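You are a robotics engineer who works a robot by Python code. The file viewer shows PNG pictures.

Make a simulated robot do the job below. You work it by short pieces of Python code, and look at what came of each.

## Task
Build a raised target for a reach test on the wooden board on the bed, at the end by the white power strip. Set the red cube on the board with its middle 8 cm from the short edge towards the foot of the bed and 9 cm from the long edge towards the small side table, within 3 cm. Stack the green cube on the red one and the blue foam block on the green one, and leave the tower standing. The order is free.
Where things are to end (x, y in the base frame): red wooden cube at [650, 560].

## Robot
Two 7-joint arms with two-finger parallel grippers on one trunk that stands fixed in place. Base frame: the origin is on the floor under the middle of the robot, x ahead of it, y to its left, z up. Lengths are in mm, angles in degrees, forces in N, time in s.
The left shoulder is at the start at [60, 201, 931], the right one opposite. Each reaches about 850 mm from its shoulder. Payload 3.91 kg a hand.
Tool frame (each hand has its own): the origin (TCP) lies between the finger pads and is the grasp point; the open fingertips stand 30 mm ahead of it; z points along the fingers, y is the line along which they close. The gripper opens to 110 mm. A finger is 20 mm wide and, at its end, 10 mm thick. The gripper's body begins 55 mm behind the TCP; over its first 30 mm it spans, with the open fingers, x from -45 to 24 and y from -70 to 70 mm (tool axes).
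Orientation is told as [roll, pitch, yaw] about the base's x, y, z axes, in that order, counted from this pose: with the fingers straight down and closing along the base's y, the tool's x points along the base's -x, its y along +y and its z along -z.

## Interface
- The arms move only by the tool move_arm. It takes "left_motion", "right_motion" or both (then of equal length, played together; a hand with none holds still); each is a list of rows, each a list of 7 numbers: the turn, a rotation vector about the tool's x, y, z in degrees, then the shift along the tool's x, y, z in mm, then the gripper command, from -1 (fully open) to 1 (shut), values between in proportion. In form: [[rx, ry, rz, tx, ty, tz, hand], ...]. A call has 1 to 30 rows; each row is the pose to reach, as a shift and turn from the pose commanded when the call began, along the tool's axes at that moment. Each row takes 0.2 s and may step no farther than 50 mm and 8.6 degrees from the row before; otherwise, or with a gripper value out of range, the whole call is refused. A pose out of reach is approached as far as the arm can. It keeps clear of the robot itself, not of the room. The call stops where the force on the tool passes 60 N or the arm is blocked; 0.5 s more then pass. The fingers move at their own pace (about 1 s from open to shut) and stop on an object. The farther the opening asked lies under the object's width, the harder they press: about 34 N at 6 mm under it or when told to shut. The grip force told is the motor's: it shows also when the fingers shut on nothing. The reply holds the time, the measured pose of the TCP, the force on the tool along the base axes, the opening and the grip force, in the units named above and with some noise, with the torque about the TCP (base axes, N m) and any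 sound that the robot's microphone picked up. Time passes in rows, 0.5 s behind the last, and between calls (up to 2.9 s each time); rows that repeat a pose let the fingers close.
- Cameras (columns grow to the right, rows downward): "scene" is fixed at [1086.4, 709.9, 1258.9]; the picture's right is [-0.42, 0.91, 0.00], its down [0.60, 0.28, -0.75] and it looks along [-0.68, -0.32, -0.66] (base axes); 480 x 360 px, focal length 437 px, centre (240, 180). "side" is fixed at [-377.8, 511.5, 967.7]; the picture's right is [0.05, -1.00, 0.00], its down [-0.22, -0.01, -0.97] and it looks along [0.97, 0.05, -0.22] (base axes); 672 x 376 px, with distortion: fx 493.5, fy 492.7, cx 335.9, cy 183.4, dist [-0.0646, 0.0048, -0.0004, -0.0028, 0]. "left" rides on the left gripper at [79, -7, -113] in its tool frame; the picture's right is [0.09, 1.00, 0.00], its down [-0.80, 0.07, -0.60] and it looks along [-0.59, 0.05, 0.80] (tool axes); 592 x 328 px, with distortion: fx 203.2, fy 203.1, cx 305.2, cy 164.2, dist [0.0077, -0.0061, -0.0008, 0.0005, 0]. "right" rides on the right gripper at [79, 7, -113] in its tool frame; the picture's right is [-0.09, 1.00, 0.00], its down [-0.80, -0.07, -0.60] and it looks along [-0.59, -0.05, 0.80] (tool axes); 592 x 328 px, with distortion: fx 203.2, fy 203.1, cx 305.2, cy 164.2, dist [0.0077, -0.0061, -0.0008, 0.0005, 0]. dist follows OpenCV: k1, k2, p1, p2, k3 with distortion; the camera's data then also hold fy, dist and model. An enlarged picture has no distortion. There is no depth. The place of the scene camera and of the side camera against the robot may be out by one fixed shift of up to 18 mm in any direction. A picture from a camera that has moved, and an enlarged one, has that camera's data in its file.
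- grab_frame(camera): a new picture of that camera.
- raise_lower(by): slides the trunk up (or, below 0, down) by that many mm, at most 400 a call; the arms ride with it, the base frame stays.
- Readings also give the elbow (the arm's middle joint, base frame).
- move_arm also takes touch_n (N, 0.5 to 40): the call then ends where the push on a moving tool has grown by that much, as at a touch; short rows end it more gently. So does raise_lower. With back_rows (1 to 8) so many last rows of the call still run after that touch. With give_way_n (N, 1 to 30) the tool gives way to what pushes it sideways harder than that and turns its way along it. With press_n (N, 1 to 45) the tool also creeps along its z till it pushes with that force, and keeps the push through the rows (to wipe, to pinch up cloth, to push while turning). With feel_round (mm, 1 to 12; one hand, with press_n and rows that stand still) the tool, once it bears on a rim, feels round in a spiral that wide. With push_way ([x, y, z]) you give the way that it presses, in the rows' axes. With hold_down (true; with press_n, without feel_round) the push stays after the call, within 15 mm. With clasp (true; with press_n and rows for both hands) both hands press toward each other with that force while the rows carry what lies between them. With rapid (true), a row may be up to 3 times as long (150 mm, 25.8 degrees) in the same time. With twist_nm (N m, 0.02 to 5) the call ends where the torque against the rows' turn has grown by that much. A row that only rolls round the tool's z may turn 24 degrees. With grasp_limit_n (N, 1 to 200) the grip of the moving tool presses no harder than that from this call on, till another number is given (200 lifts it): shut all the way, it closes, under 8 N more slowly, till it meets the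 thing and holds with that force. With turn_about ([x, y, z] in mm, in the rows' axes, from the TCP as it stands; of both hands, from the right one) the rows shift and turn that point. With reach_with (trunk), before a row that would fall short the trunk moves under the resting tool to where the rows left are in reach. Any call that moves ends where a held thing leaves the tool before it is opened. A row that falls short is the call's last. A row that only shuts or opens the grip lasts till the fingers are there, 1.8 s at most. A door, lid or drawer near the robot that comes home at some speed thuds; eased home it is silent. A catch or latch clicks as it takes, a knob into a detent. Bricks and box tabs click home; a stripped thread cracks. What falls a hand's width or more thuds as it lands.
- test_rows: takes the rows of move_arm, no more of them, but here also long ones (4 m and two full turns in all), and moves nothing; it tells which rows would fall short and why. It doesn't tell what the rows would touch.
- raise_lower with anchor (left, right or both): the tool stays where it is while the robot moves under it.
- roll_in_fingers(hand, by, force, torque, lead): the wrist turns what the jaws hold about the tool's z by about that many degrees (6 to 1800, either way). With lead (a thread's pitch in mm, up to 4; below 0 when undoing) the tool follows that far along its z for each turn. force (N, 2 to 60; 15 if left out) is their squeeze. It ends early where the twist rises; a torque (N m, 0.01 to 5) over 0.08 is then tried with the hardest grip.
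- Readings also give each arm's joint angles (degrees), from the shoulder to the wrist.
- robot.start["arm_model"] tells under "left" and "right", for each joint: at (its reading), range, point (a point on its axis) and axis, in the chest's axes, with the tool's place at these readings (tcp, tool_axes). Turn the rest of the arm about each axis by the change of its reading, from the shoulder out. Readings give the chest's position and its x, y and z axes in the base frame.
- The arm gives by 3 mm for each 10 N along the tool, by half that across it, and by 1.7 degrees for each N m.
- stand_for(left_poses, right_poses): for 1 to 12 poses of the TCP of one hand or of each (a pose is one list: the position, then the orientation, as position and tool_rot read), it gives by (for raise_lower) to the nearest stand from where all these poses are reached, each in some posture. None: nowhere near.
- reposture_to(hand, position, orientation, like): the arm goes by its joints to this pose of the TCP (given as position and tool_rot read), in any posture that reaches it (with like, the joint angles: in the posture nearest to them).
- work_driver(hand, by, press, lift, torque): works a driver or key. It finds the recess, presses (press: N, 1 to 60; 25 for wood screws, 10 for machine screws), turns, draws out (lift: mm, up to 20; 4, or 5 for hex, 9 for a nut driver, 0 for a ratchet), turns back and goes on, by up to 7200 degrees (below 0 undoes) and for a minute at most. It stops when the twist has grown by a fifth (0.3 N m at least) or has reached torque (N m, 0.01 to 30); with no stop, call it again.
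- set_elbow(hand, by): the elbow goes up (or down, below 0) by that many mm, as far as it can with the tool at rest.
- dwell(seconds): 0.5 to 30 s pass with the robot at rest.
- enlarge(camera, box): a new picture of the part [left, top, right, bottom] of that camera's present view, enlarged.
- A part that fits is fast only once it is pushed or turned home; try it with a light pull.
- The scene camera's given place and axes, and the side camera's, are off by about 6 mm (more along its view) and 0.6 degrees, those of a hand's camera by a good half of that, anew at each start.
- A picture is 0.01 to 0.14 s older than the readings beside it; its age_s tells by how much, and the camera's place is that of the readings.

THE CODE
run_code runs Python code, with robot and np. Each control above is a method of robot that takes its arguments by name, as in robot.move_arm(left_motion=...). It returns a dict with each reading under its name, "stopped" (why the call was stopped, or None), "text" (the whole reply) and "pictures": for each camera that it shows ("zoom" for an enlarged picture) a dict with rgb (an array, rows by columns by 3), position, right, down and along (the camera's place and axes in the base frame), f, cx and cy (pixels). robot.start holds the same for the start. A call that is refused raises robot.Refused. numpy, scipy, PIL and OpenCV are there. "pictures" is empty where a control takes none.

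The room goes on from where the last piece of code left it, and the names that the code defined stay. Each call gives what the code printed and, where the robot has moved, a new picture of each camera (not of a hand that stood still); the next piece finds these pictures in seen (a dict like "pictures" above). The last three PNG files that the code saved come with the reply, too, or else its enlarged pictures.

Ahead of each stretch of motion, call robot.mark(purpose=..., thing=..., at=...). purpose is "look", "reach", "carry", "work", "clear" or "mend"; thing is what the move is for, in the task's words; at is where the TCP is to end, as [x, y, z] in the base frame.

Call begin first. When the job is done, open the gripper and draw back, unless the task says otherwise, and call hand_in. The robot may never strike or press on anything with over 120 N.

Request:
begin()

```text
The code runs in /workdir/runs/start0.
t: 0.0
left_position: [181.1, 567.5, 891.2]
left_tool_rot: [-0.1, 0.1, 0.0]
left_ft_force: [0.7, -0.2, 0.0]
left_wrist_torque: [-0.02, 0.0, 0.01]
left_finger_gap: 109.9
left_gripper_force: 0.0
left_joint angles: [65.4, 0.7, -1.7, 99.9, -8.8, 61.1, -64.1]
left_elbow: [62.1, 318.6, 1246.8]
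right_position: [444.9, 3.6, 866.0]
right_tool_rot: [0.0, 0.1, 0.0]
right_ft_force: [-0.3, -0.1, 0.4]
right_wrist_torque: [-0.03, 0.04, 0.0]
right_finger_gap: 110.2
right_gripper_force: 0.1
right_joint angles: [-42.6, 40.1, -15.8, 90.9, -8.3, 60.5, 34.3]
right_elbow: [220.1, -152.0, 1224.6]
trunk travel left (down, up): [-375.0, 215.0]
chest position: [1.0, 1.3, 931.3]
chest axes: [[1.0, 0.0004, -0.0012], [-0.0004, 1.0, -0.0012], [0.0012, 0.0012, 1.0]]
at 0 s; pictures: scene, right, left, side
```

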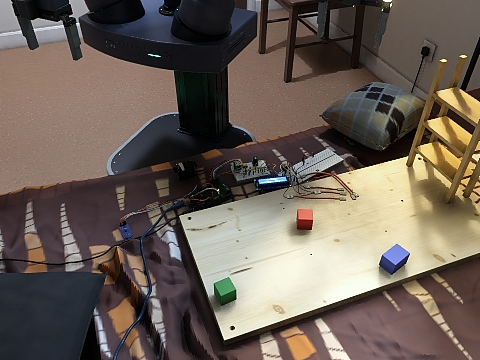

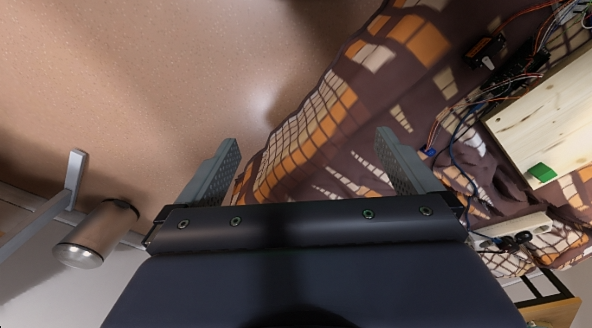

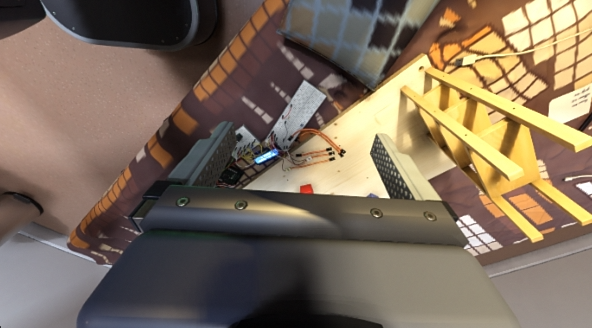

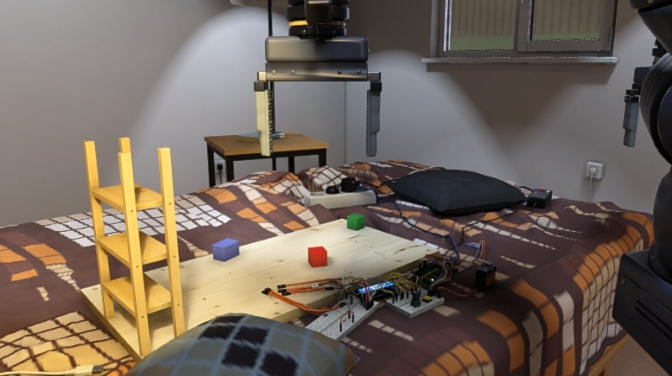

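```python
import numpy as np, cv2, json
from PIL import Image
S=robot.start
print(S.keys())
for k,v in S['pictures'].items():
    print(k,{a:(b if a!='rgb' else b.shape) for a,b in v.items()})
print(json.dumps(S['arm_model'],default=str))
z1=robot.enlarge(camera='scene',box=[170,180,330,350])
z2=robot.enlarge(camera='scene',box=[280,190,420,290])
z3=robot.enlarge(camera='side',box=[200,190,400,290])
for z in (z1,z2,z3):
    print(z['text'])
    print({a:(b if a!='rgb' else b.shape) for a,b in z['pictures']['zoom'].items()})
```

```text
dict_keys(['stopped', 'text', 't', 'left_position', 'left_tool_rot', 'left_ft_force', 'left_wrist_torque', 'left_finger_gap', 'left_gripper_force', 'left_joint angles', 'left_elbow', 'right_position', 'right_tool_rot', 'right_ft_force', 'right_wrist_torque', 'right_finger_gap', 'right_gripper_force', 'right_joint angles', 'right_elbow', 'trunk travel left (down, up)', 'chest position', 'chest axes', 'pictures', 'arm_model'])
scene {'position': array([1086.4,  709.9, 1258.9]), 'right': array([-0.4209,  0.9071,  0.    ]), 'down': array([ 0.5997,  0.2782, -0.7503]), 'along': array([-0.6806, -0.3158, -0.6611]), 'f': 437.4, 'cx': 240.0, 'cy': 180.0, 'age_s': 0.044, 'rgb': (360, 480, 3)}
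right {'position': array([366.4,  10.2, 978. ]), 'right': array([ 0.0893,  0.996 , -0.0022]), 'down': array([ 0.8017, -0.0705,  0.5936]), 'along': array([ 0.591 , -0.0548, -0.8048]), 'f': 203.2, 'cx': 305.2, 'cy': 164.2, 'fy': 203.1, 'dist': array([ 0.0077, -0.0061, -0.0008,  0.0005,  0.    ]), 'model': 'radial', 'age_s': 0.036, 'rgb': (328, 592, 3)}
left {'position': array([ 103.3,  558.8, 1004.4]), 'right': array([-8.94e-02,  9.96e-01, -6.00e-04]), 'down': array([0.8016, 0.0723, 0.5935]), 'along': array([ 0.5912,  0.0526, -0.8048]), 'f': 203.2, 'cx': 305.2, 'cy': 164.2, 'fy': 203.1, 'dist': array([ 0.0077, -0.0061, -0.0008,  0.0005,  0.    ]), 'model': 'radial', 'age_s': 0.023, 'rgb': (328, 592, 3)}
side {'position': array([-377.8,  511.5,  967.7]), 'right': array([ 0.0501, -0.9987,  0.    ]), 'down': array([-0.2246, -0.0113, -0.9744]), 'along': array([ 0.9732,  0.0488, -0.2249]), 'f': 493.5, 'cx': 335.9, 'cy': 183.4, 'fy': 492.7, 'dist': array([-0.0646,  0.0048, -0.0004, -0.0028,  0.    ]), 'model': 'radial', 'age_s': 0.056, 'rgb': (376, 672, 3)}
{"left": {"at": [65.4, 0.66, -1.67, 99.93, -8.75, 61.1, -64.06], "range": [[-129.0, 129.0], [-84.0, 118.0], [-147.0, 147.0], [2.0, 152.0], [-164.0, 164.0], [-115.0, 115.0], [-172.0, 172.0]], "point": [[59.1, 145.3, -150.7], [58.9, 200.3, 0.5], [59.2, 235.9, 95.5], [60.1, 319.1, 317.0], [98.4, 397.7, 268.9], [179.8, 564.9, 166.7], [179.9, 565.0, 96.7]], "axis": [[-0.0011, 0.3417, 0.9398], [-0.909, 0.3913, -0.1434], [-0.0036, -0.3515, -0.9362], [-0.9208, 0.3663, -0.134], [-0.3836, -0.788, 0.4816], [-0.8993, 0.4374, -0.0006], [-0.0014, -0.0015, 1.0]], "slides": [false, false, false, false, false, false, false], "tcp": [180.1, 565.2, -38.3], "tool_axes": [[-1.0, 0.0, -0.0014], [0.0, 1.0, 0.0015], [0.0014, 0.0015, -1.0]]}, "right":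 {"at": [-42.65, 40.07, -15.81, 90.85, -8.33, 60.49, 34.28], "range": [[-129.0, 129.0], [-84.0, 118.0], [-147.0, 147.0], [2.0, 152.0], [-164.0, 164.0], [-115.0, 115.0], [-172.0, 172.0]], "point": [[59.1, -147.2, -151.1], [58.9, -202.6, 0.0], [106.8, -187.7, 88.2], [218.6, -153.1, 293.8], [290.4, -104.1, 244.8], [443.1, 0.1, 140.7], [443.2, 0.2, 70.7]], "axis": [[0.0011, 0.3441, -0.939], [-0.6778, 0.6906, 0.2522], [0.4724, 0.1462, 0.8692], [-0.4987, 0.8574, 0.1268], [0.7196, 0.4912, -0.4908], [-0.5635, 0.8262, 0.0007], [0.0013, 0.0017, -1.0]], "slides": [false, false, false, false, false, false, false], "tcp": [443.3, 0.5, -64.3], "tool_axes": [[-1.0, -0.0003, -0.0013], [-0.0003, 1.0, 0.0017], [0.0013, 0.0017, -1.0]]}}
2.12 times; it has an f, cx and cy of its own
{'position': array([1086.4,  709.9, 1258.9]), 'right': array([-0.4209,  0.9071,  0.    ]), 'down': array([ 0.5997,  0.2782, -0.7503]), 'along': array([-0.6806, -0.3158, -0.6611]), 'f': 926.3, 'cx': 218.8, 'cy': 0.0, 'age_s': 0.044, 'rgb': (360, 480, 3)}
3.43 times; it has an f, cx and cy of its own
{'position': array([1086.4,  709.9, 1258.9]), 'right': array([-0.4209,  0.9071,  0.    ]), 'down': array([ 0.5997,  0.2782, -0.7503]), 'along': array([-0.6806, -0.3158, -0.6611]), 'f': 1499.8, 'cx': -137.1, 'cy': -25.7, 'age_s': 0.044, 'rgb': (360, 480, 3)}
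3.34 times; it has an f, cx and cy of its own
{'position': array([-377.8,  511.5,  967.7]), 'right': array([ 0.0501, -0.9987,  0.    ]), 'down': array([-0.2246, -0.0113, -0.9744]), 'along': array([ 0.9732,  0.0488, -0.2249]), 'f': 1648.2, 'cx': 456.3, 'cy': -1.9, 'age_s': 0.056, 'rgb': (378, 672, 3)}
at 0 s; pictures: 002_zoom.png, 003_zoom.png, 004_zoom.png
```

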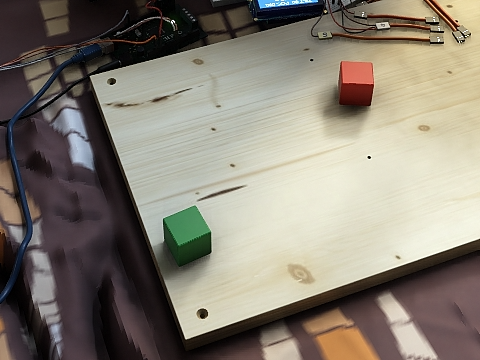

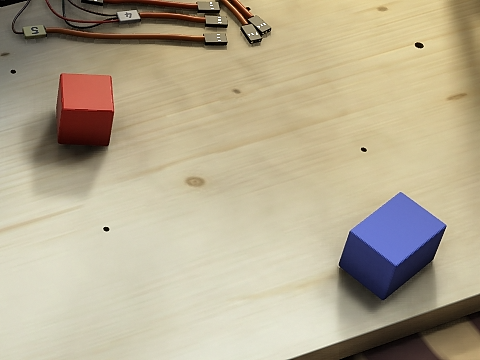

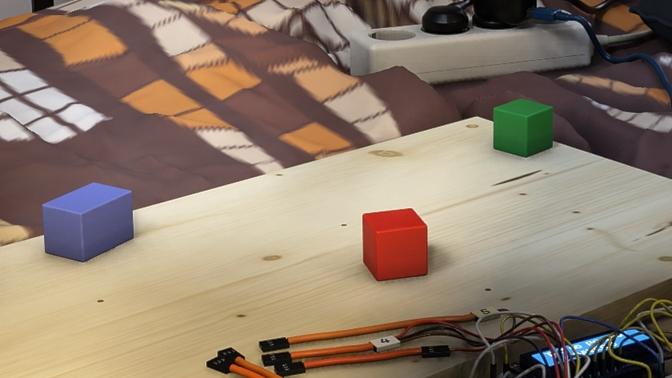

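```python
Z={}
def zz(name,cam,box):
    r=robot.enlarge(camera=cam,box=box); Z[name]=r['pictures']['zoom']; return Z[name]
zz('sr','scene',[275,197,335,242]); zz('sg','scene',[195,268,255,313]); zz('sb','scene',[363,236,423,281])
zz('dr','side',[277,235,357,280]); zz('dg','side',[316,199,396,244]); zz('db','side',[186,227,266,272])
def sheet(names,fn,sc=1):
    ims=[Z[n]['rgb'] for n in names]
    h=max(i.shape[0] for i in ims)
    ims=[np.pad(i,((0,h-i.shape[0]),(0,0),(0,0))) for i in ims]
    Image.fromarray(np.hstack(ims)).save(fn)
for n in Z: print(n,Z[n]['f'],Z[n]['cx'],Z[n]['cy'],Z[n]['rgb'].shape)
sheet(['sr','sg','sb'],'a.png'); sheet(['dr','dg','db'],'b.png')
```

```text
sr 3499.5 -280.0 -136.0 (360, 480, 3)
sg 3499.5 360.0 -704.0 (360, 480, 3)
sb 3499.5 -984.0 -448.0 (360, 480, 3)
dr 4106.5 492.9 -430.4 (378, 672, 3)
dg 4114.4 167.3 -130.3 (378, 672, 3)
db 4083.0 1248.7 -361.9 (378, 672, 3)
at 0 s; pictures: a.png
```

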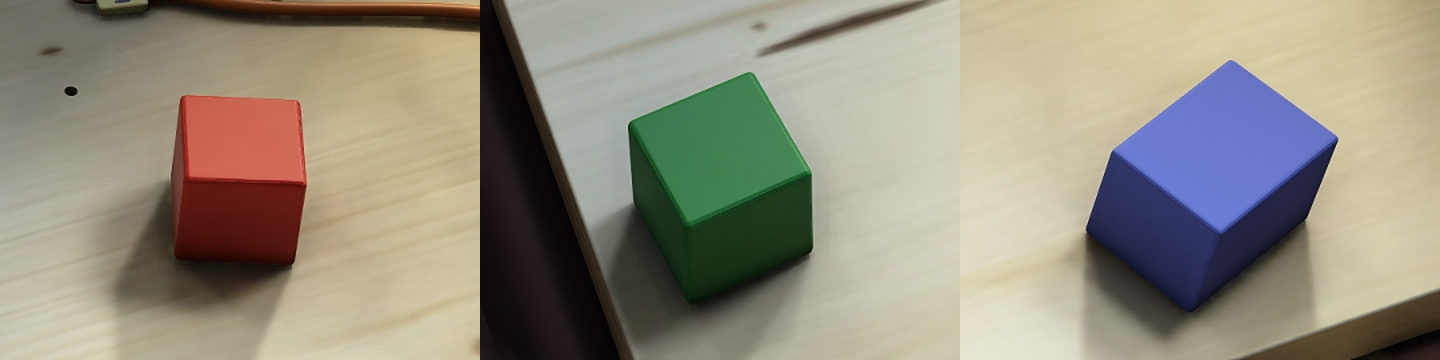

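View /workdir/runs/start0/b.png

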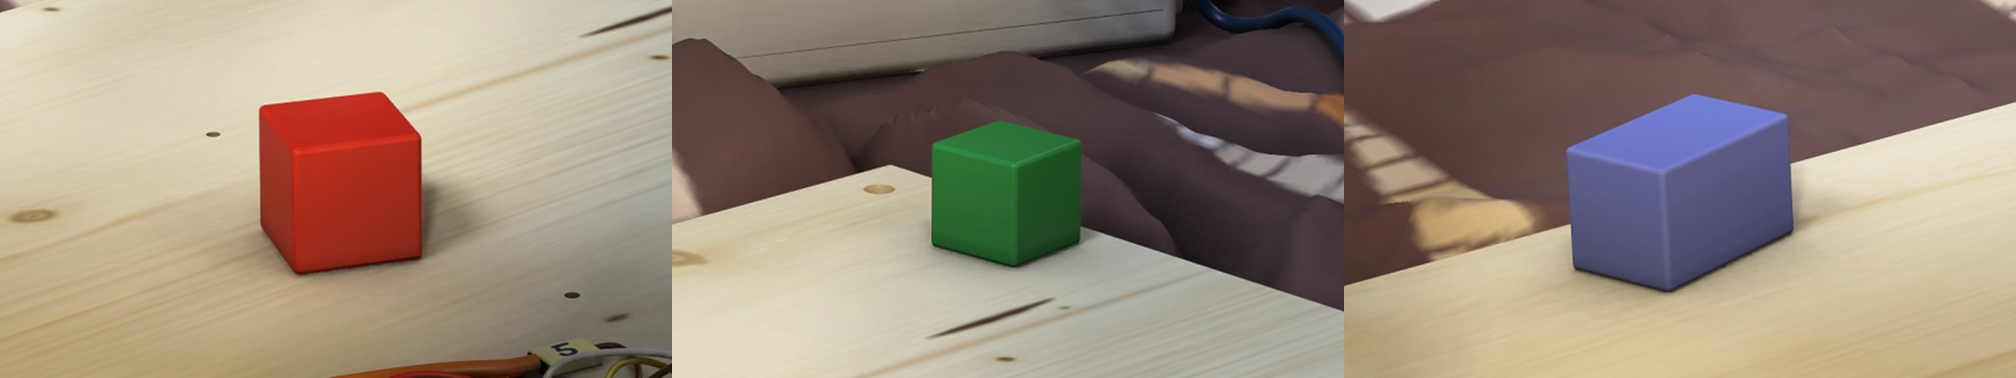

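```python
from scipy.optimize import least_squares
from scipy.spatial.transform import Rotation as Rot
def proj(c,P):
    P=np.atleast_2d(P)-c['position']
    x=P@c['right'];y=P@c['down'];z=P@c['along']
    x=x/z;y=y/z
    if 'dist' in c:
        k1,k2,p1,p2,k3=c['dist'];r2=x*x+y*y;g=1+k1*r2+k2*r2**2+k3*r2**3
        x,y=x*g+2*p1*x*y+p2*(r2+2*x*x),y*g+p1*(r2+2*y*y)+2*p2*x*y
    return np.c_[c['f']*x+c['cx'],c.get('fy',c['f'])*y+c['cy']]
def ray(c,uv):
    if 'dist' in c:
        K=np.array([[c['f'],0,c['cx']],[0,c.get('fy',c['f']),c['cy']],[0,0,1]])
        x,y=cv2.undistortPoints(np.array([[uv]],float),K,np.array(c['dist']))[0,0]
    else: x=(uv[0]-c['cx'])/c['f'];y=(uv[1]-c['cy'])/c['f']
    d=c['right']*x+c['down']*y+c['along'];return d/np.linalg.norm(d)
def onz(c,uv,z):
    d=ray(c,uv);return c['position']+d*(z-c['position'][2])/d[2]
def tri(obs):
    A=np.zeros((3,3));b=np.zeros(3)
    for c,uv in obs:
        d=ray(c,uv);M=np.eye(3)-np.outer(d,d);A+=M;b+=M@c['position']
    P=np.linalg.solve(A,b)
    return P,[round(float(np.linalg.norm(np.cross(P-c['position'],ray(c,uv)))),1) for c,uv in obs]
pts={'sr':([(181,95),(300,99),(307,183),(183,180)],[(174,261),(294,266)]),
'dr':([(259,106),(383,91),(422,135),(296,152)],[(261,229),(298,275),(423,258)]),
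'sg':([(147,122),(272,70),(332,171),(208,226)],[(154,203),(212,305),(334,252)]),
'dg':([(259,144),(328,120),(410,140),(344,164)],[(260,245),(343,268),(409,242)]),
'sb':([(152,152),(271,58),(379,139),(260,234)],[(125,232),(232,313),(347,219)]),
'db':([(222,151),(350,93),(444,114),(321,172)],[(229,268),(326,293),(450,232)])}
for o in 'rgb':
    P,e=tri([(Z[k+o],np.mean(pts[k+o][0],0)) for k in 'sd']);print(o,P.round(1),e)
    for k in 'sd':
        T=np.array([onz(Z[k+o],p,P[2]) for p in pts[k+o][0]])
        E=np.roll(T,-1,0)-T
        print('  ',k,T[:,:2].round(1).tolist(),np.linalg.norm(E,axis=1).round(1),np.degrees(np.arctan2(E[:,1],E[:,0])).round(1))
zz('rg','right',[482,135,592,205]); zz('lr','left',[270,160,400,210])
Image.fromarray(Z['rg']['rgb']).save('c.png');Image.fromarray(Z['lr']['rgb']).save('d.png')
```

```text
r [488.9 581.7 641.2] [7.6, 7.6]
   s [[481.0, 555.2], [469.9, 582.5], [496.6, 592.8], [508.3, 565.3]] [29.4 28.6 29.9 29.1] [ 112.2   21.2  -67.  -159.8]
   d [[494.6, 608.1], [505.7, 580.9], [478.2, 570.1], [466.5, 597.0]] [29.4 29.5 29.3 30.2] [ -67.8 -158.6  113.6   21.6]
g [707.  513.1 642.8] [6.9, 6.9]
   s [[709.0, 485.5], [686.1, 503.5], [703.6, 525.9], [726.3, 508.5]] [29.2 28.4 28.6 28.8] [ 141.8   51.9  -37.4 -126.9]
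   d [[697.4, 540.4], [721.4, 521.9], [703.3, 499.3], [680.1, 517.1]] [30.3 29.  29.3 29. ] [ -37.7 -128.7  142.4   53.3]
b [511.  761.1 640.3] [8.1, 8.1]
   s [[526.8, 730.5], [487.7, 749.9], [501.6, 776.1], [539.8, 756.5]] [43.6 29.7 42.9 29.1] [ 153.7   62.   -27.1 -116.6]
   d [[501.2, 792.9], [542.3, 774.0], [528.7, 747.8], [488.7, 766.3]] [45.3 29.5 44.1 29.3] [ -24.7 -117.5  155.1   64.9]
at 0 s; pictures: c.png, d.png
```

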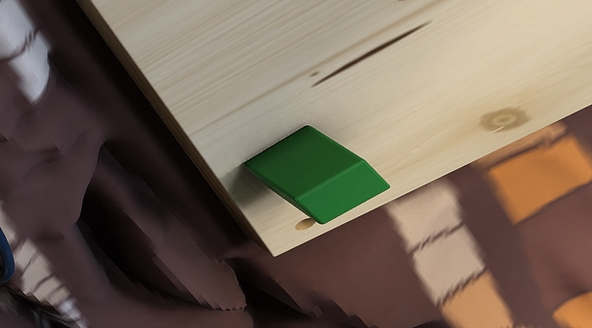

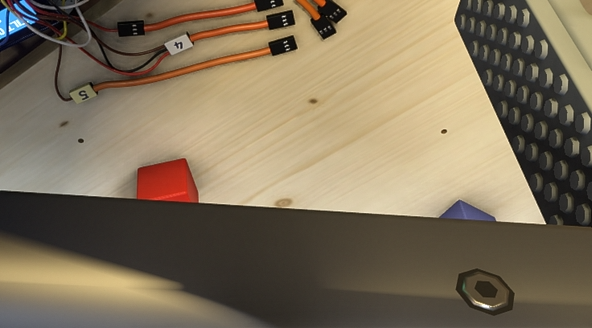

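```python
Z['z1']=z1['pictures']['zoom'];Z['z2']=z2['pictures']['zoom'];Z['z3']=z3['pictures']['zoom']
zz('df','side',[240,60,400,170]); zz('sf','scene',[0,0,110,75]); zz('sf2','scene',[305,0,415,75])
for n in ['df','sf','sf2']:
    Image.fromarray(Z[n]['rgb']).save(n+'.png')
```

```text
at 0 s; pictures: df.png, sf.png, sf2.png
```

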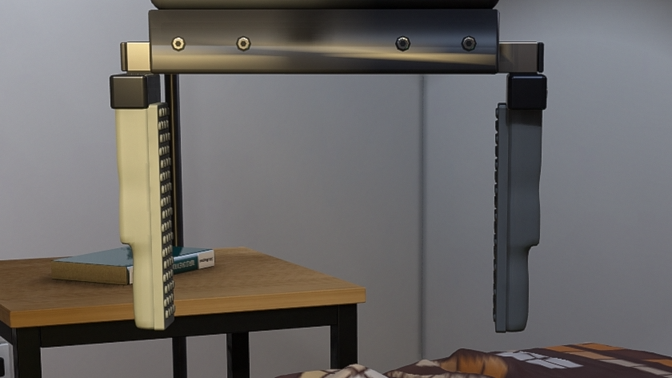

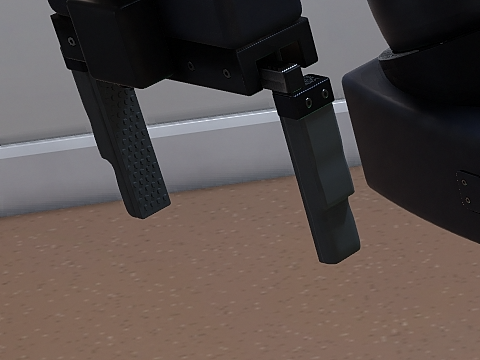

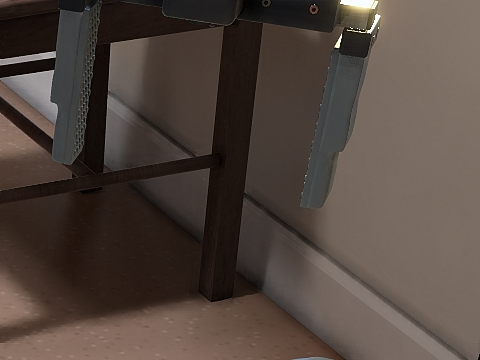

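```python
camof={'sr':'scene','sg':'scene','sb':'scene','z1':'scene','z2':'scene','sf':'scene','sf2':'scene','dr':'side','dg':'side','db':'side','z3':'side','df':'side','rg':'right','lr':'left'}
cams=['scene','side','left','right']
def adj(c,d):
    R=Rot.from_rotvec(np.radians(d[3:])).as_matrix();c=dict(c)
    c['position']=c['position']+d[:3]
    for k in('right','down','along'):c[k]=R@c[k]
    return c
known=[('df',(153,329),[181.1,627.5,861.2]),('df',(510,331),[181.1,507.5,861.2]),
('sf',(148,210),[444.9,-56.4,836]),('sf',(338,255),[444.9,63.6,836]),
('sf2',(66,161),[181.1,507.5,861.2]),('sf2',(312,205),[181.1,627.5,861.2])]
marks=[[('lr',(81,140)),('z2',(13,71)),('z3',(487,289)),('sr',(71,91)),('dr',(572,295))],
[('lr',(444,131)),('z2',(363,149)),('z3',(100,301))],
[('lr',(313,101)),('z2',(236,91)),('z3',(241,316))],
[('lr',(283,203)),('z2',(195,181)),('z3',(271,258)),('dr',(32,215))],
[('z2',(106,229)),('z3',(344,225)),('dr',(213,134))],
[('rg',(305,224)),('z1',(202,314)),('z3',(472,126)),('dg',(207,189))],
[('rg',(504,121)),('z1',(300,272)),('z3',(385,153))],
[('rg',(314,73)),('sg',(278,26)),('dg',(393,308))],
[('rg',(274,256)),('z1',(185,340)),('dg',(218,165))]]
def corners(b):
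    x,y,z,a,L,W,H=b
    c,s=np.cos(np.radians(a)),np.sin(np.radians(a))
    return np.array([[x+c*i*L/2-s*j*W/2,y+s*i*L/2+c*j*W/2,z+k*H] for k in(1,0) for i,j in((1,1),(-1,1),(-1,-1),(1,-1))])
B0={'r':[489,582,611,22,30,30,30],'g':[707,513,612,52,30,30,30],'b':[511,761,611,-26,45,30,30]}
pts['rg']=([(390,187),(321,225),(298,196),(363,160)],[(243,162),(307,124)])
# correspondences
corr=[]
for n,(T,Bt) in pts.items():
    o=n[1]
    C=corners(B0[o]);pp=proj(Z[n],C)
    off=np.mean(T,0)-pp[:4].mean(0);pp+=off
    for p in T: corr.append((n,o,int(np.argmin(np.linalg.norm(pp[:4]-p,axis=1))),p))
    for p in Bt: corr.append((n,o,4+int(np.argmin(np.linalg.norm(pp[4:]-p,axis=1))),p))
M0=np.array([tri([(Z[n],p) for n,p in m])[0] for m in marks])
def unpack(x):
    D={c:x[6*i:6*i+6] for i,c in enumerate(cams)};sh=x[24:27]
    D={c:(np.r_[d[:3]+sh,d[3:]] if c in('scene','side') else d) for c,d in D.items()}
    B={o:x[27+7*i:34+7*i] for i,o in enumerate('rgb')}
    return D,B,x[48:].reshape(-1,3)
def res(x):
    D,B,M=unpack(x);r=[]
    C={n:adj(Z[n],D[camof[n]]) for n in camof}
    for i,c in enumerate(cams):
        s=(4,0.4) if i<2 else (2,0.25)
        r+=list(x[6*i:6*i+3]/s[0])+list(x[6*i+3:6*i+6]/s[1])
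    r+=list(x[24:27]/9)
    for n,p,P in known:r+=list((proj(C[n],P)[0]-p)/3)
    for m,P in zip(marks,M):
        for n,p in m:r+=list((proj(C[n],P)[0]-p)/1.5)
    for n,o,i,p in corr:r+=list((proj(C[n],corners(B[o])[i])[0]-p)/2.5)
    return np.array(r)
x0=np.r_[np.zeros(27),B0['r'],B0['g'],B0['b'],M0.ravel()]
f=least_squares(res,x0);D,B,M=unpack(f.x)
print(f.cost,len(f.fun));print({k:v.round(2) for k,v in D.items()});print({k:v.round(1) for k,v in B.items()});print(M.round(1))
print(f.fun.round(1))
cov=np.linalg.inv(f.jac.T@f.jac);print(np.sqrt(np.diag(cov))[27:48].round(1))
```

```text
16.428149137502196 195
{'scene': array([-1.98, 16.07, -9.08,  0.12,  0.21, -0.45]), 'side': array([-0.1 , 11.13, -7.84,  0.09,  0.17, -0.32]), 'left': array([ 0.51, -0.35,  0.98,  0.01, -0.16, -0.08]), 'right': array([-1.81,  0.77,  1.11,  0.22,  0.1 ,  0.32])}
{'r': array([482.1, 595.5, 603. ,  21.5,  29. ,  29.3,  29.2]), 'g': array([698.7, 525.3, 602.8,  51.7,  28.9,  28.9,  29.1]), 'b': array([509.2, 775.2, 603.4, -26.9,  43.1,  29.4,  29. ])}
[[455.4 543.2 602.9]
 [430.6 749.1 603. ]
 [415.3 670.8 603. ]
 [495.1 667.3 603.2]
 [549.  631.8 602.8]
 [748.  562.  602.5]
 [684.2 617.9 603.3]
 [647.6 509.5 602.3]
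 [771.9 559.6 602.2]]
[-0.3  0.9 -0.3  0.3  0.5 -1.1  0.2 -0.3 -0.   0.2  0.4 -0.8  0.3 -0.2
  0.5  0.1 -0.6 -0.3 -0.9  0.4  0.6  0.9  0.4  1.3 -0.1  1.4 -0.9  0.7
 -0.  -0.3  0.  -0.   0.   0.4  0.2  0.6 -0.4  0.1 -0.5 -0.3 -0.1  0.2
  0.3  0.6  0.1 -0.  -0.1 -0.3 -0.1  0.   0.2  0.1 -0.1  0.1  0.2  0.2
 -0.1 -0.   0.1  0.2 -0.1  0.1  0.2  0.4 -0.   0.2 -0.5  0.1  0.3  0.3
  0.1  0.  -0.2  0.1  0.1 -0.2 -0.   0.5 -0.   0.1 -0.   0.  -0.1  0.2
 -0.4  0.5  0.9  1.1 -0.4  0.3 -0.5  0.1  0.3  0.4 -0.2 -0.3  0.4  0.8
 -0.3  0.1  0.  -0.5 -0.1 -0.8  0.1 -0.2  0.5  0.9 -0.3  0.2 -0.1 -0.3
 -0.2 -0.1  0.1  0.1  0.1  0.3 -0.  -0.4 -0.4 -0.1 -0.4 -0.6  0.3  0.2
  0.3  0.6 -0.3 -0.3 -0.1  0.2  0.3 -0.2  0.  -0.2 -0.6 -0.4  0.2 -0.5
 -0.2  0.5 -0.1 -0.6  0.3 -0.3  0.2 -0.2  0.2 -0.   0.2 -0.1 -0.1 -0.4
 -0.   0.1 -0.3 -0.4  0.5  0.  -0.5  0.6 -0.1 -0.1 -0.  -0.5  0.6 -0.3
 -0.2 -0.1 -0.5 -0.3  0.6  0.3  0.4 -0.7 -0.1  0.   0.1 -0.  -0.3  0.2
 -0.3  0.4 -0.3  0.6 -0.3 -1.   1.4  0.6 -0.  -0.3  0.1 -0.3 -0.2]
[1.5 0.9 1.3 0.6 0.6 0.3 0.4 1.5 1.3 1.6 0.5 0.4 0.3 0.4 1.8 1.1 1.4 0.4
 0.4 0.3 0.4]
at 0 s; pictures: none, as the robot has not moved
```

```python
CZ={n:adj(Z[n],D[camof[n]]) for n in camof}
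sc=adj(S['pictures']['scene'],D['scene']); sd=adj(S['pictures']['side'],D['side'])
c0=M[8][:2]; c1=onz(CZ['z1'],(90,76),603)[:2]; c2=onz(CZ['z2'],(480,295),603)[:2]
u=(c1-c0)/np.linalg.norm(c1-c0); v=(c2-c0)/np.linalg.norm(c2-c0)
print(c0,c1,c2,np.degrees(np.arctan2(u[1],u[0])),np.degrees(np.arctan2(v[1],v[0])),np.linalg.norm(c1-c0))
print('target by edges',c0+90*u+80*v)
for a,b in [((463,57),(125,139)),((443,60),(164,148)),((463,57),(89,142)),((443,60),(125,153))]:
    print(a,b,tri([(sc,a),(sd,b)]))
for p in [(409,166),(448,202),(467,197)]: print(onz(sc,p,603))
for p in [(108,318),(143,355),(179,335)]: print(onz(sd,p,603))
def Rtool(az,tilt):
    # fingers lean by tilt from straight down towards azimuth az
    R0=np.diag([-1.,1,-1])
    return Rot.from_euler('z',az,degrees=True).as_matrix()@Rot.from_euler('y',-tilt,degrees=True).as_matrix()@R0
def rpy(R): return Rot.from_matrix(R@np.diag([-1.,1,-1])).as_euler('xyz',degrees=True)
def Rfrom(r): return Rot.from_euler('xyz',r,degrees=True).as_matrix()@np.diag([-1.,1,-1])
print(Rtool(30,35).round(2),rpy(Rtool(30,35)))
for tilt in (20,25,30,35,40):
  out=[]
  for nm,p,az in [('r',[482,595.5,619],21.5),('t',[650,560,619],40),('g',[698.7,525.3,619],51.7),('b',[509,775,619],63),('t3',[650,560,679],45)]:
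    R=Rtool(az,tilt);T=np.array(p)-22*R[:,2];W=T-205*R[:,2]
    out.append((nm,round(np.linalg.norm(W-[60,201,931]))))
  print(tilt,out)
```

```text
[771.90929499 559.5568393 ] [565.57167893 355.63687879] [509.56244018 824.21032268] -135.3376411888067 134.74922361831528 290.1009515673278
target by edges [651.5753587  553.10895011]
(463, 57) (125, 139) (array([186.3150701 , 794.32894838, 876.9031395 ]), [4.2, 4.2])
(443, 60) (164, 148) (array([201.53684831, 757.65936104, 866.86150712]), [0.6, 0.6])
(463, 57) (89, 142) (array([144.25289957, 805.37191953, 870.3888071 ]), [17.4, 17.4])
(443, 60) (125, 153) (array([155.52038638, 771.02436744, 858.89954356]), [15.5, 15.5])
[202.31352344 760.53015025 603.        ]
[291.96035738 854.0222541  603.        ]
[258.48769502 889.93707157 603.        ]
[259.54455154 888.04802241 603.        ]
[167.88722328 795.13016912 603.        ]
[219.44124987 765.99713024 603.        ]
[[-0.71 -0.5   0.5 ]
 [-0.41  0.87  0.29]
 [-0.57  0.   -0.82]] [-3.18055468e-15 -3.50000000e+01  3.00000000e+01]
20 [('r', 516), ('t', 622), ('g', 654), ('b', 660), ('t3', 617)]
25 [('r', 501), ('t', 605), ('g', 639), ('b', 644), ('t3', 600)]
30 [('r', 488), ('t', 590), ('g', 626), ('b', 628), ('t3', 584)]
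35 [('r', 476), ('t', 576), ('g', 614), ('b', 615), ('t3', 569)]
40 [('r', 466), ('t', 564), ('g', 603), ('b', 602), ('t3', 555)]
at 0 s; pictures: none, as the robot has not moved
```

```python
from scipy.spatial.transform import Slerp
cmd={'p':np.array(S['left_position'],float),'R':Rfrom([0,0,0]),'g':110.}
def gcmd(gap): return float(np.clip(1-gap/55,-1,1))
def row(p,R,gap):
    return list(map(float,np.r_[np.degrees(Rot.from_matrix(cmd['R'].T@R).as_rotvec()),cmd['R'].T@(np.array(p)-cmd['p']),gcmd(gap)]))
def grasp(c,az,tilt,d=22):
    R=Rtool(az,tilt);return np.array(c,float)-d*R[:,2],R
up=np.array([0,0,1.])
plan=[]
for c,az,t in [([482.1,595.5,619],21.5,25),([649,560,619],40,25),([698.7,525.3,619],51.7,32),([649,560,649],45,32),([509.2,775.2,619],63.1,32),([649,560,679],45,32)]:
    p,R=grasp(c,az,t); plan+=[(p+60*up,R),(p,R),(p+60*up,R)]
r=robot.test_rows(left_motion=[row(p,R,50) for p,R in plan]);print(r['text'])
zz('el','side',[330,230,510,330]);zz('el2','scene',[200,135,360,215])
Image.fromarray(Z['el']['rgb']).save('c.png');Image.fromarray(Z['el2']['rgb']).save('d.png')
```

```text
every row is in reach
at 0 s; pictures: scene, side, c.png, d.png
```

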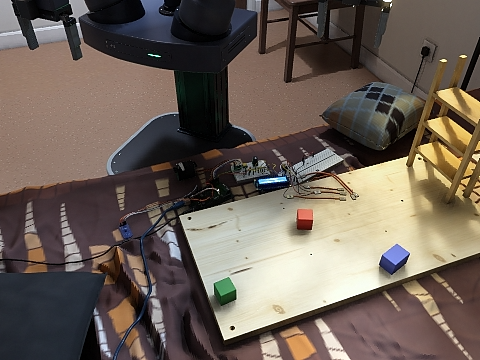

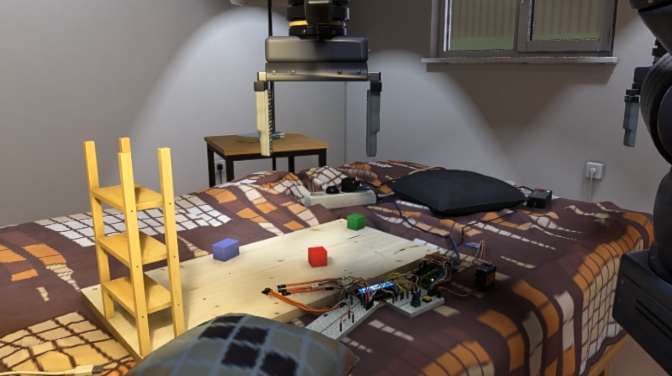

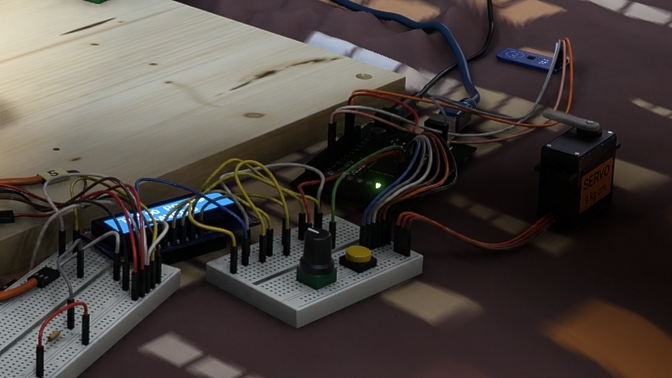

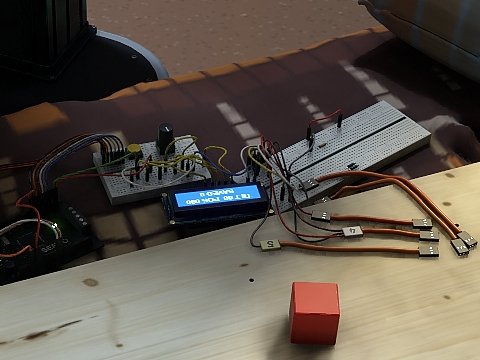

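```python
def bez(P,n=400):
    P=[np.array(p,float) for p in P];t=np.linspace(0,1,n)[:,None]
    Q=[np.tile(p,(n,1)) for p in P]
    while len(Q)>1:Q=[(1-t)*a+t*b for a,b in zip(Q,Q[1:])]
    return Q[0]
def ease(n):
    t=np.arange(1,n+1)/n;return t*t*(3-2*t)
def path(ctrl,R1,g1,n,rwin=(0,1),gwin=(0,1),p0=None,R0=None,g0=None):
    p0=cmd['p'] if p0 is None else p0;R0=cmd['R'] if R0 is None else R0;g0=cmd['g'] if g0 is None else g0
    C=bez([p0]+list(ctrl));s=np.r_[0,np.cumsum(np.linalg.norm(np.diff(C,axis=0),axis=1))];s/=s[-1]
    sl=Slerp([0,1],Rot.from_matrix([R0,R1]));out=[]
    w=lambda e,a:float(np.clip((e-a[0])/(a[1]-a[0]),0,1))
    for e in ease(n):
        p=np.array([np.interp(e,s,C[:,i]) for i in range(3)])
        out.append((p,sl(w(e,rwin)).as_matrix(),g0+(g1-g0)*w(e,gwin)))
    return out
def steps(ps):
    pr=[(cmd['p'],cmd['R'],0)]+ps
    return max(np.linalg.norm(b[0]-a[0]) for a,b in zip(pr,pr[1:])),max(np.degrees(Rot.from_matrix(a[1].T@b[1]).magnitude()) for a,b in zip(pr,pr[1:]))
def go(ps,**k):
    global last
    print('steps',np.round(steps(ps),1))
    last=r=robot.move_arm(left_motion=[row(*x) for x in ps],**k)
    if r['stopped']:
        cmd.update(p=np.array(r['left_position'],float),R=Rfrom(r['left_tool_rot']),g=ps[-1][2])
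    else: cmd.update(p=np.array(ps[-1][0]),R=ps[-1][1],g=ps[-1][2])
    print('stopped',r['stopped']);print('\n'.join(l for l in r['text'].split('\n') if not l.startswith('right')))
    print('cmd',cmd['p'].round(1),rpy(cmd['R']).round(1))
    return r
pR,RR=grasp([482.1,595.5,619],21.5,25)
pre=pR-60*RR[:,2]
robot.mark(purpose='reach',thing='red cube',at=pR.round(1).tolist())
go(path([pre-90*RR[:,2],pre],RR,56,13,rwin=(0,0.95),gwin=(0,0.8)))
```

```text
steps [39.  4.]
stopped None
t: 3.9
left_position: [450.4, 582.9, 694.4]
left_tool_rot: [0.0, -25.1, 21.7]
left_ft_force: [0.7, -0.3, -0.4]
left_wrist_torque: [0.0, 0.01, 0.01]
left_finger_gap: 56.0
left_gripper_force: 0.1
left_joint angles: [48.6, 39.2, 0.7, 88.1, -3.8, 15.5, -27.5]
left_elbow: [201.0, 440.7, 1124.3]
left joints allow a turn about the tool's z of: [190.0, -250.0]
trunk travel left (down, up): [-375.0, 215.0]
chest position: [0.7, 0.3, 930.5]
chest axes: [[1.0, 0.0, -0.0018], [0.0, 1.0, -0.0015], [0.0018, 0.0015, 1.0]]
cmd [449.9 582.8 693.3] [ -0.  -25.   21.5]
at 4 s; pictures: scene, left, side
```

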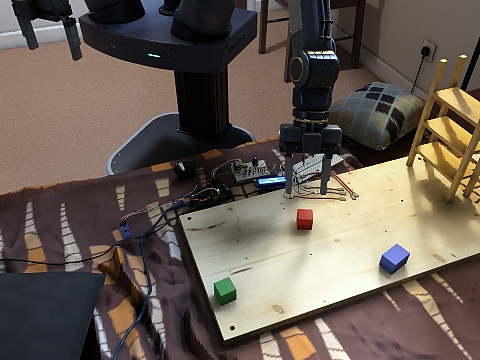

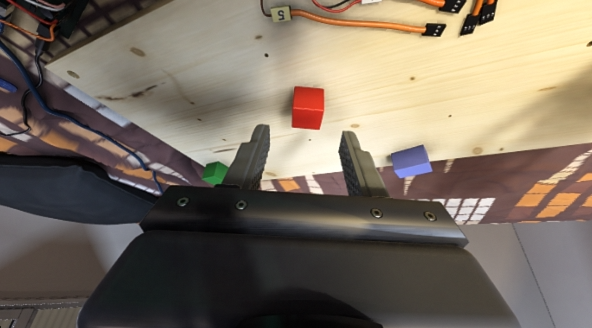

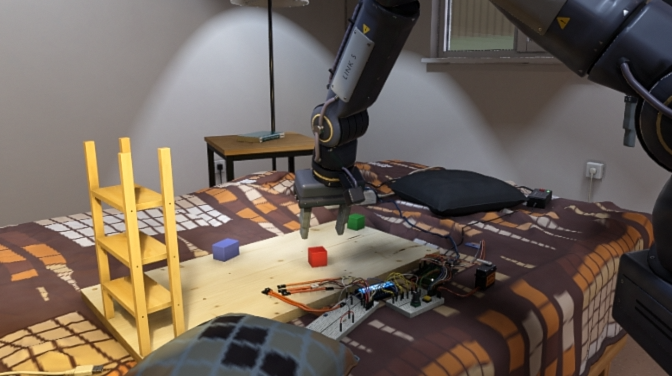

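```python
EDG=[(0,1),(1,2),(2,3),(3,0),(4,5),(5,6),(6,7),(7,4),(0,4),(1,5),(2,6),(3,7)]
def fingers(r):
    R=Rfrom(r['left_tool_rot']);p=np.array(r['left_position']);g=r['left_finger_gap']/2;out=[]
    for s in(1,-1):
        out.append(np.array([p+R@np.array([x,s*y,z]) for z in(30,0) for x,y in((10,g),(-10,g),(-10,g+10),(10,g+10))]))
    return out
def view(name,cam,P,half,boxes,scale=1.5):
    base={'scene':sc,'side':sd}.get(cam) or seen[cam]
    u,v=proj(base,P)[0];h,w=base['rgb'].shape[:2];hw=half*w/h
    u=np.clip(u,hw,w-hw);v=np.clip(v,half,h-half)
    c=zz(name,cam,[int(u-hw),int(v-half),int(u+hw),int(v+half)])
    if cam in('scene','side'):c=adj(c,D[cam])
    CZ[name]=c
    im=cv2.resize(c['rgb'],None,fx=scale,fy=scale,interpolation=cv2.INTER_CUBIC)
    for C in boxes:
        q=proj(c,C)*scale
        for a,b in EDG:cv2.line(im,tuple((q[a]*16).astype(int).tolist()),tuple((q[b]*16).astype(int).tolist()),(0,255,255),1,cv2.LINE_AA,4)
    Image.fromarray(im).save(name+'.png')
bx=[corners(B[o]) for o in 'rgb']+fingers(last)
view('l1','left',[482,595,630],45,bx);view('s1','scene',[475,592,645],35,bx);view('d1','side',[475,592,645],35,bx)
```

```text
at 4 s; pictures: l1.png, s1.png, d1.png
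```

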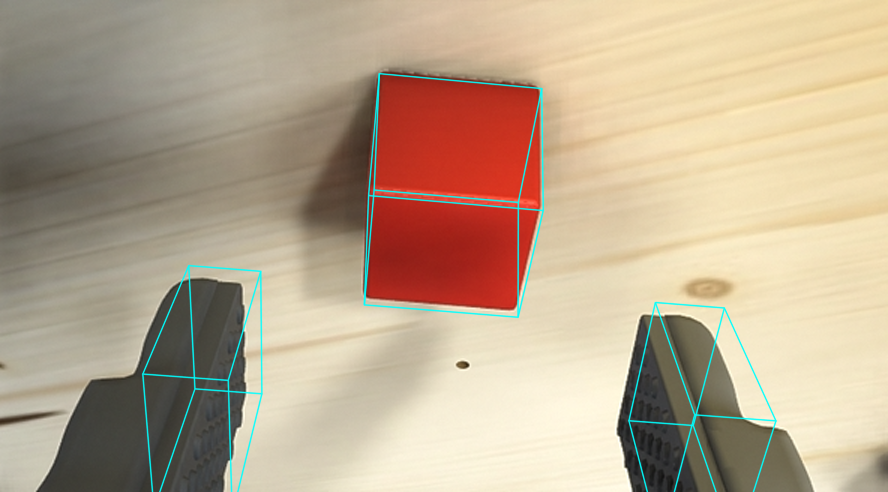

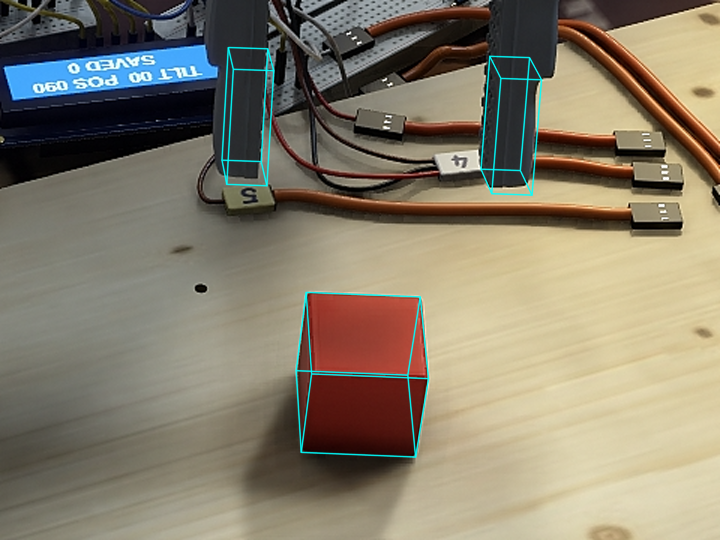

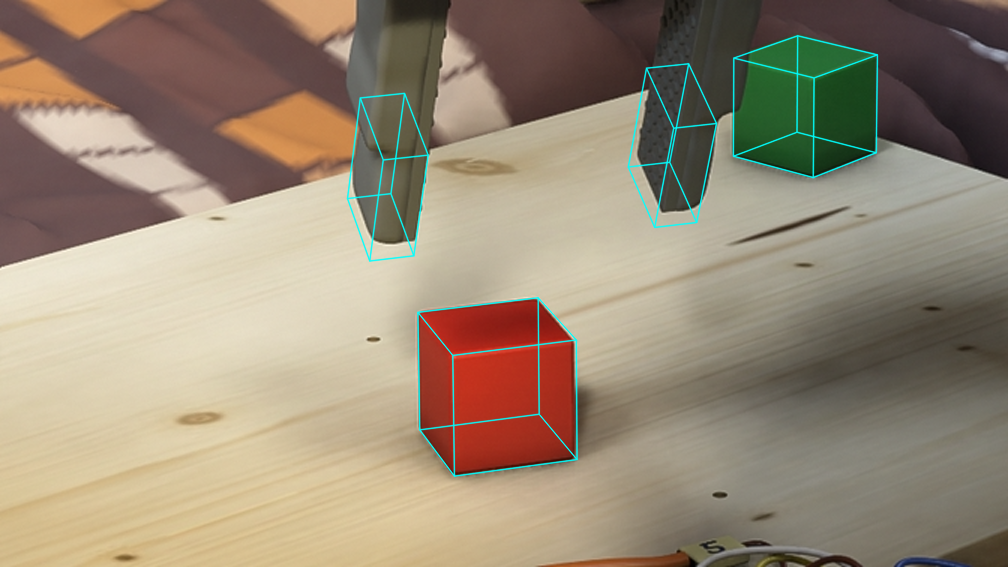

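```python
pR,RR=grasp([482.1,595.5,617.5],21.5,25); pR=pR+1.0*RR[:,1]
robot.mark(purpose='reach',thing='red cube',at=pR.round(1).tolist())
ps=path([pR],RR,50,6)
ps+=[(pR,RR,50),(pR,RR,0)]
go(ps,grasp_limit_n=20)
```

```text
steps [14.8  0. ]
stopped None
t: 7.0
left_position: [472.6, 592.4, 639.3]
left_tool_rot: [0.0, -24.8, 21.6]
left_ft_force: [0.7, -0.8, -0.9]
left_mean force: [0.17, 0.09, 0.13]
left_wrist_torque: [0.0, 0.01, -0.02]
left_finger_gap: 29.3
left_gripper_force: 19.3
left_joint angles: [48.6, 49.3, 0.5, 79.7, -4.0, 14.0, -27.5]
left_elbow: [229.9, 458.6, 1071.8]
left joints allow a turn about the tool's z of: [190.0, -250.0]
trunk travel left (down, up): [-375.0, 215.0]
chest position: [0.8, 0.3, 930.5]
chest axes: [[1.0, 0.0, -0.0019], [0.0, 1.0, -0.0015], [0.0019, 0.0015, 1.0]]
cmd [473.1 593.  637.4] [  0.  -25.   21.5]
at 7 s; pictures: scene, left, side
```

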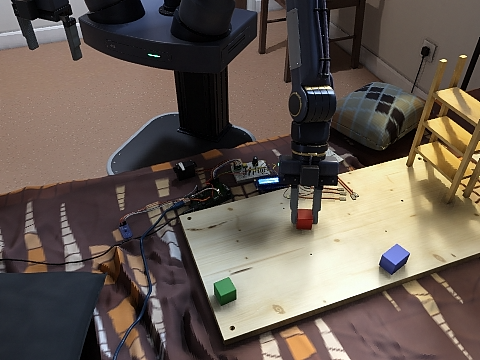

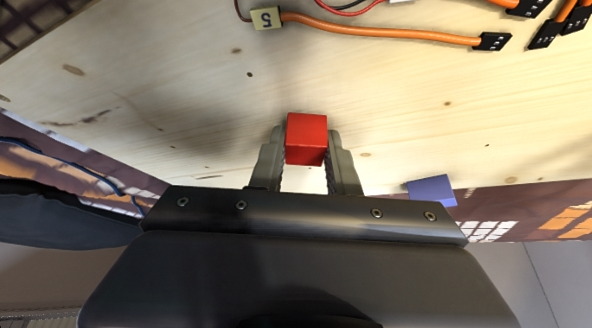

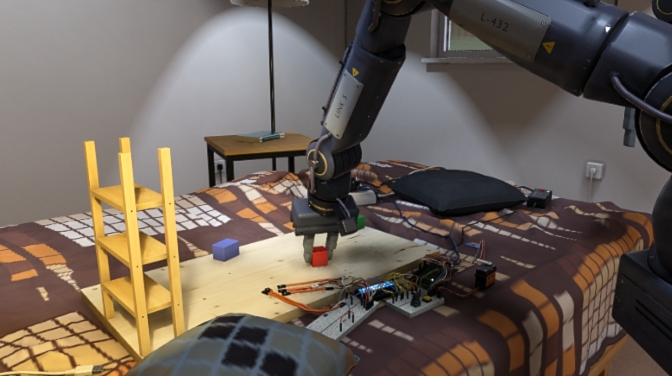

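```python
def held(r,c):
    R=Rfrom(r['left_tool_rot']);return R.T@(np.array(c)-np.array(r['left_position']))
offR=held(last,[482.1,595.5,618]);print(offR)
RT=Rtool(45,25); tgt=np.array([649,560,618.])
pT=tgt-RT@offR
robot.mark(purpose='carry',thing='red cube',at=pT.round(1).tolist())
go(path([cmd['p']+75*up,pT+85*up,pT+9*up],RT,0,12,rwin=(0.1,0.85),g0=0))
CR=np.array(last['left_position'])+Rfrom(last['left_tool_rot'])@offR;print(CR)
bx=[corners([CR[0],CR[1],CR[2]-15,45,29.3,29.3,29.3]),corners(B['g'])]+fingers(last)
view('s2','scene',[665,545,630],35,bx);view('d2','side',[665,545,630],30,bx)
```

```text
[-0.11990016 -0.61487614 23.51930167]
steps [28.4  3.9]
stopped None
t: 9.9
left_position: [642.5, 550.1, 648.9]
left_tool_rot: [0.2, -25.1, 45.0]
left_ft_force: [-0.5, 0.3, -1.1]
left_wrist_torque: [0.03, 0.0, 0.0]
left_finger_gap: 29.2
left_gripper_force: 19.7
left_joint angles: [20.2, 69.9, -28.2, 45.1, 0.8, 33.3, 18.9]
left_elbow: [359.3, 341.8, 1000.3]
left joints allow a turn about the tool's z of: [210.0, -170.0]
trunk travel left (down, up): [-375.0, 215.0]
chest position: [2.7, 0.5, 930.3]
chest axes: [[1.0, -0.0001, -0.0024], [0.0001, 1.0, -0.0012], [0.0024, 0.0012, 1.0]]
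cmd [641.5 553.3 648.3] [  0. -25.  45.]
[650.00882096 556.85536373 627.65070192]
at 10 s; pictures: scene, left, side, s2.png, d2.png
```

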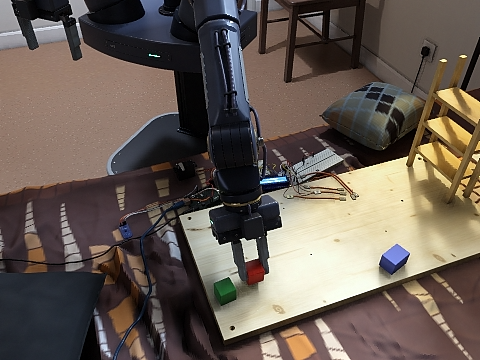

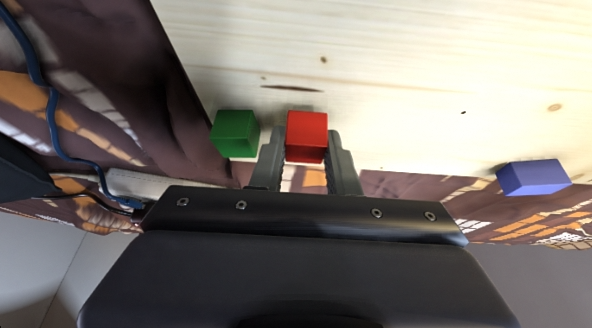

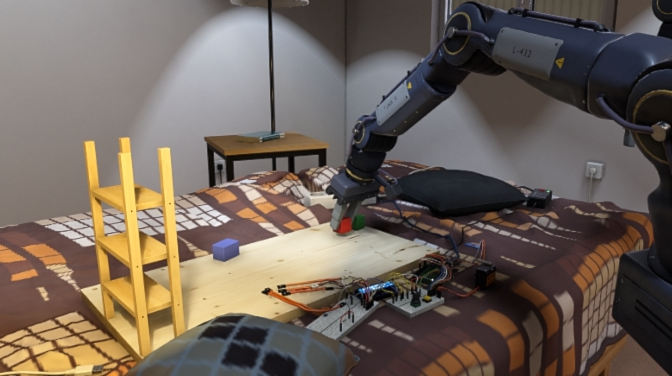

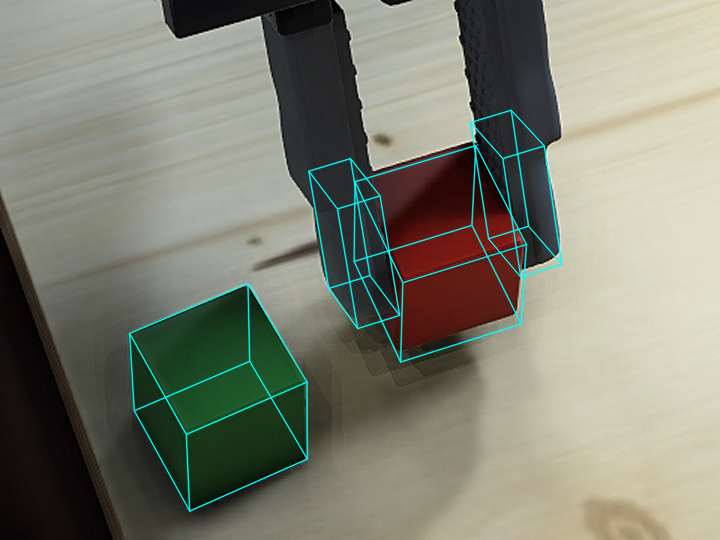

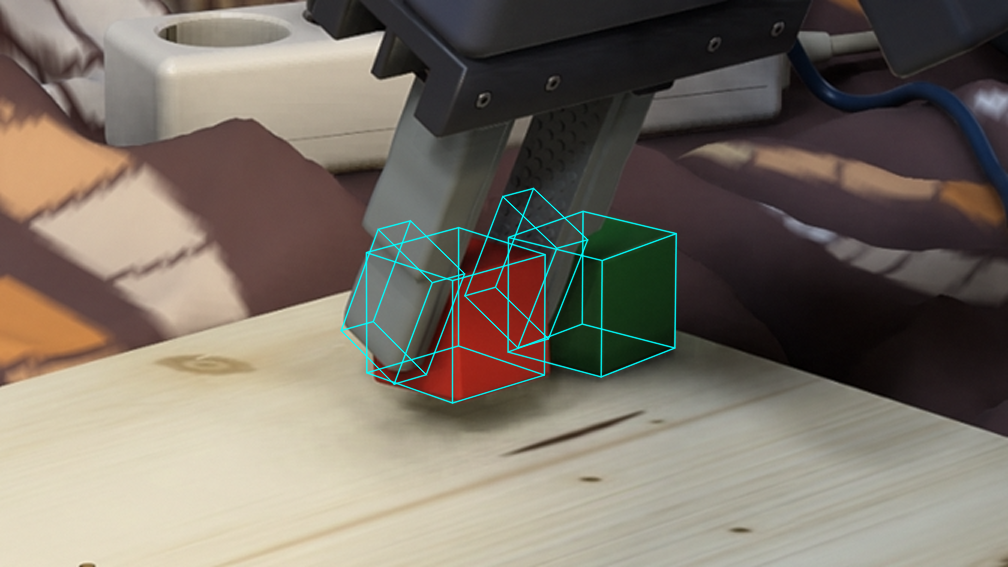

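```python
g=robot.grab_frame(camera='left');print(g['text']);print(g.keys())
view('l2','left',CR+[8,-8,0],45,[]);view('s2','scene',CR,20,[],2);view('d2','side',CR,16,[],1.5)
print(CZ['l2']['position'],seen['left']['position'])
```

```text
taken
dict_keys(['stopped', 'text', 'taken', 'pictures'])
[563.3 460.6 717.4] [563.3 460.6 717.4]
at 10 s; pictures: l2.png, s2.png, d2.png
```

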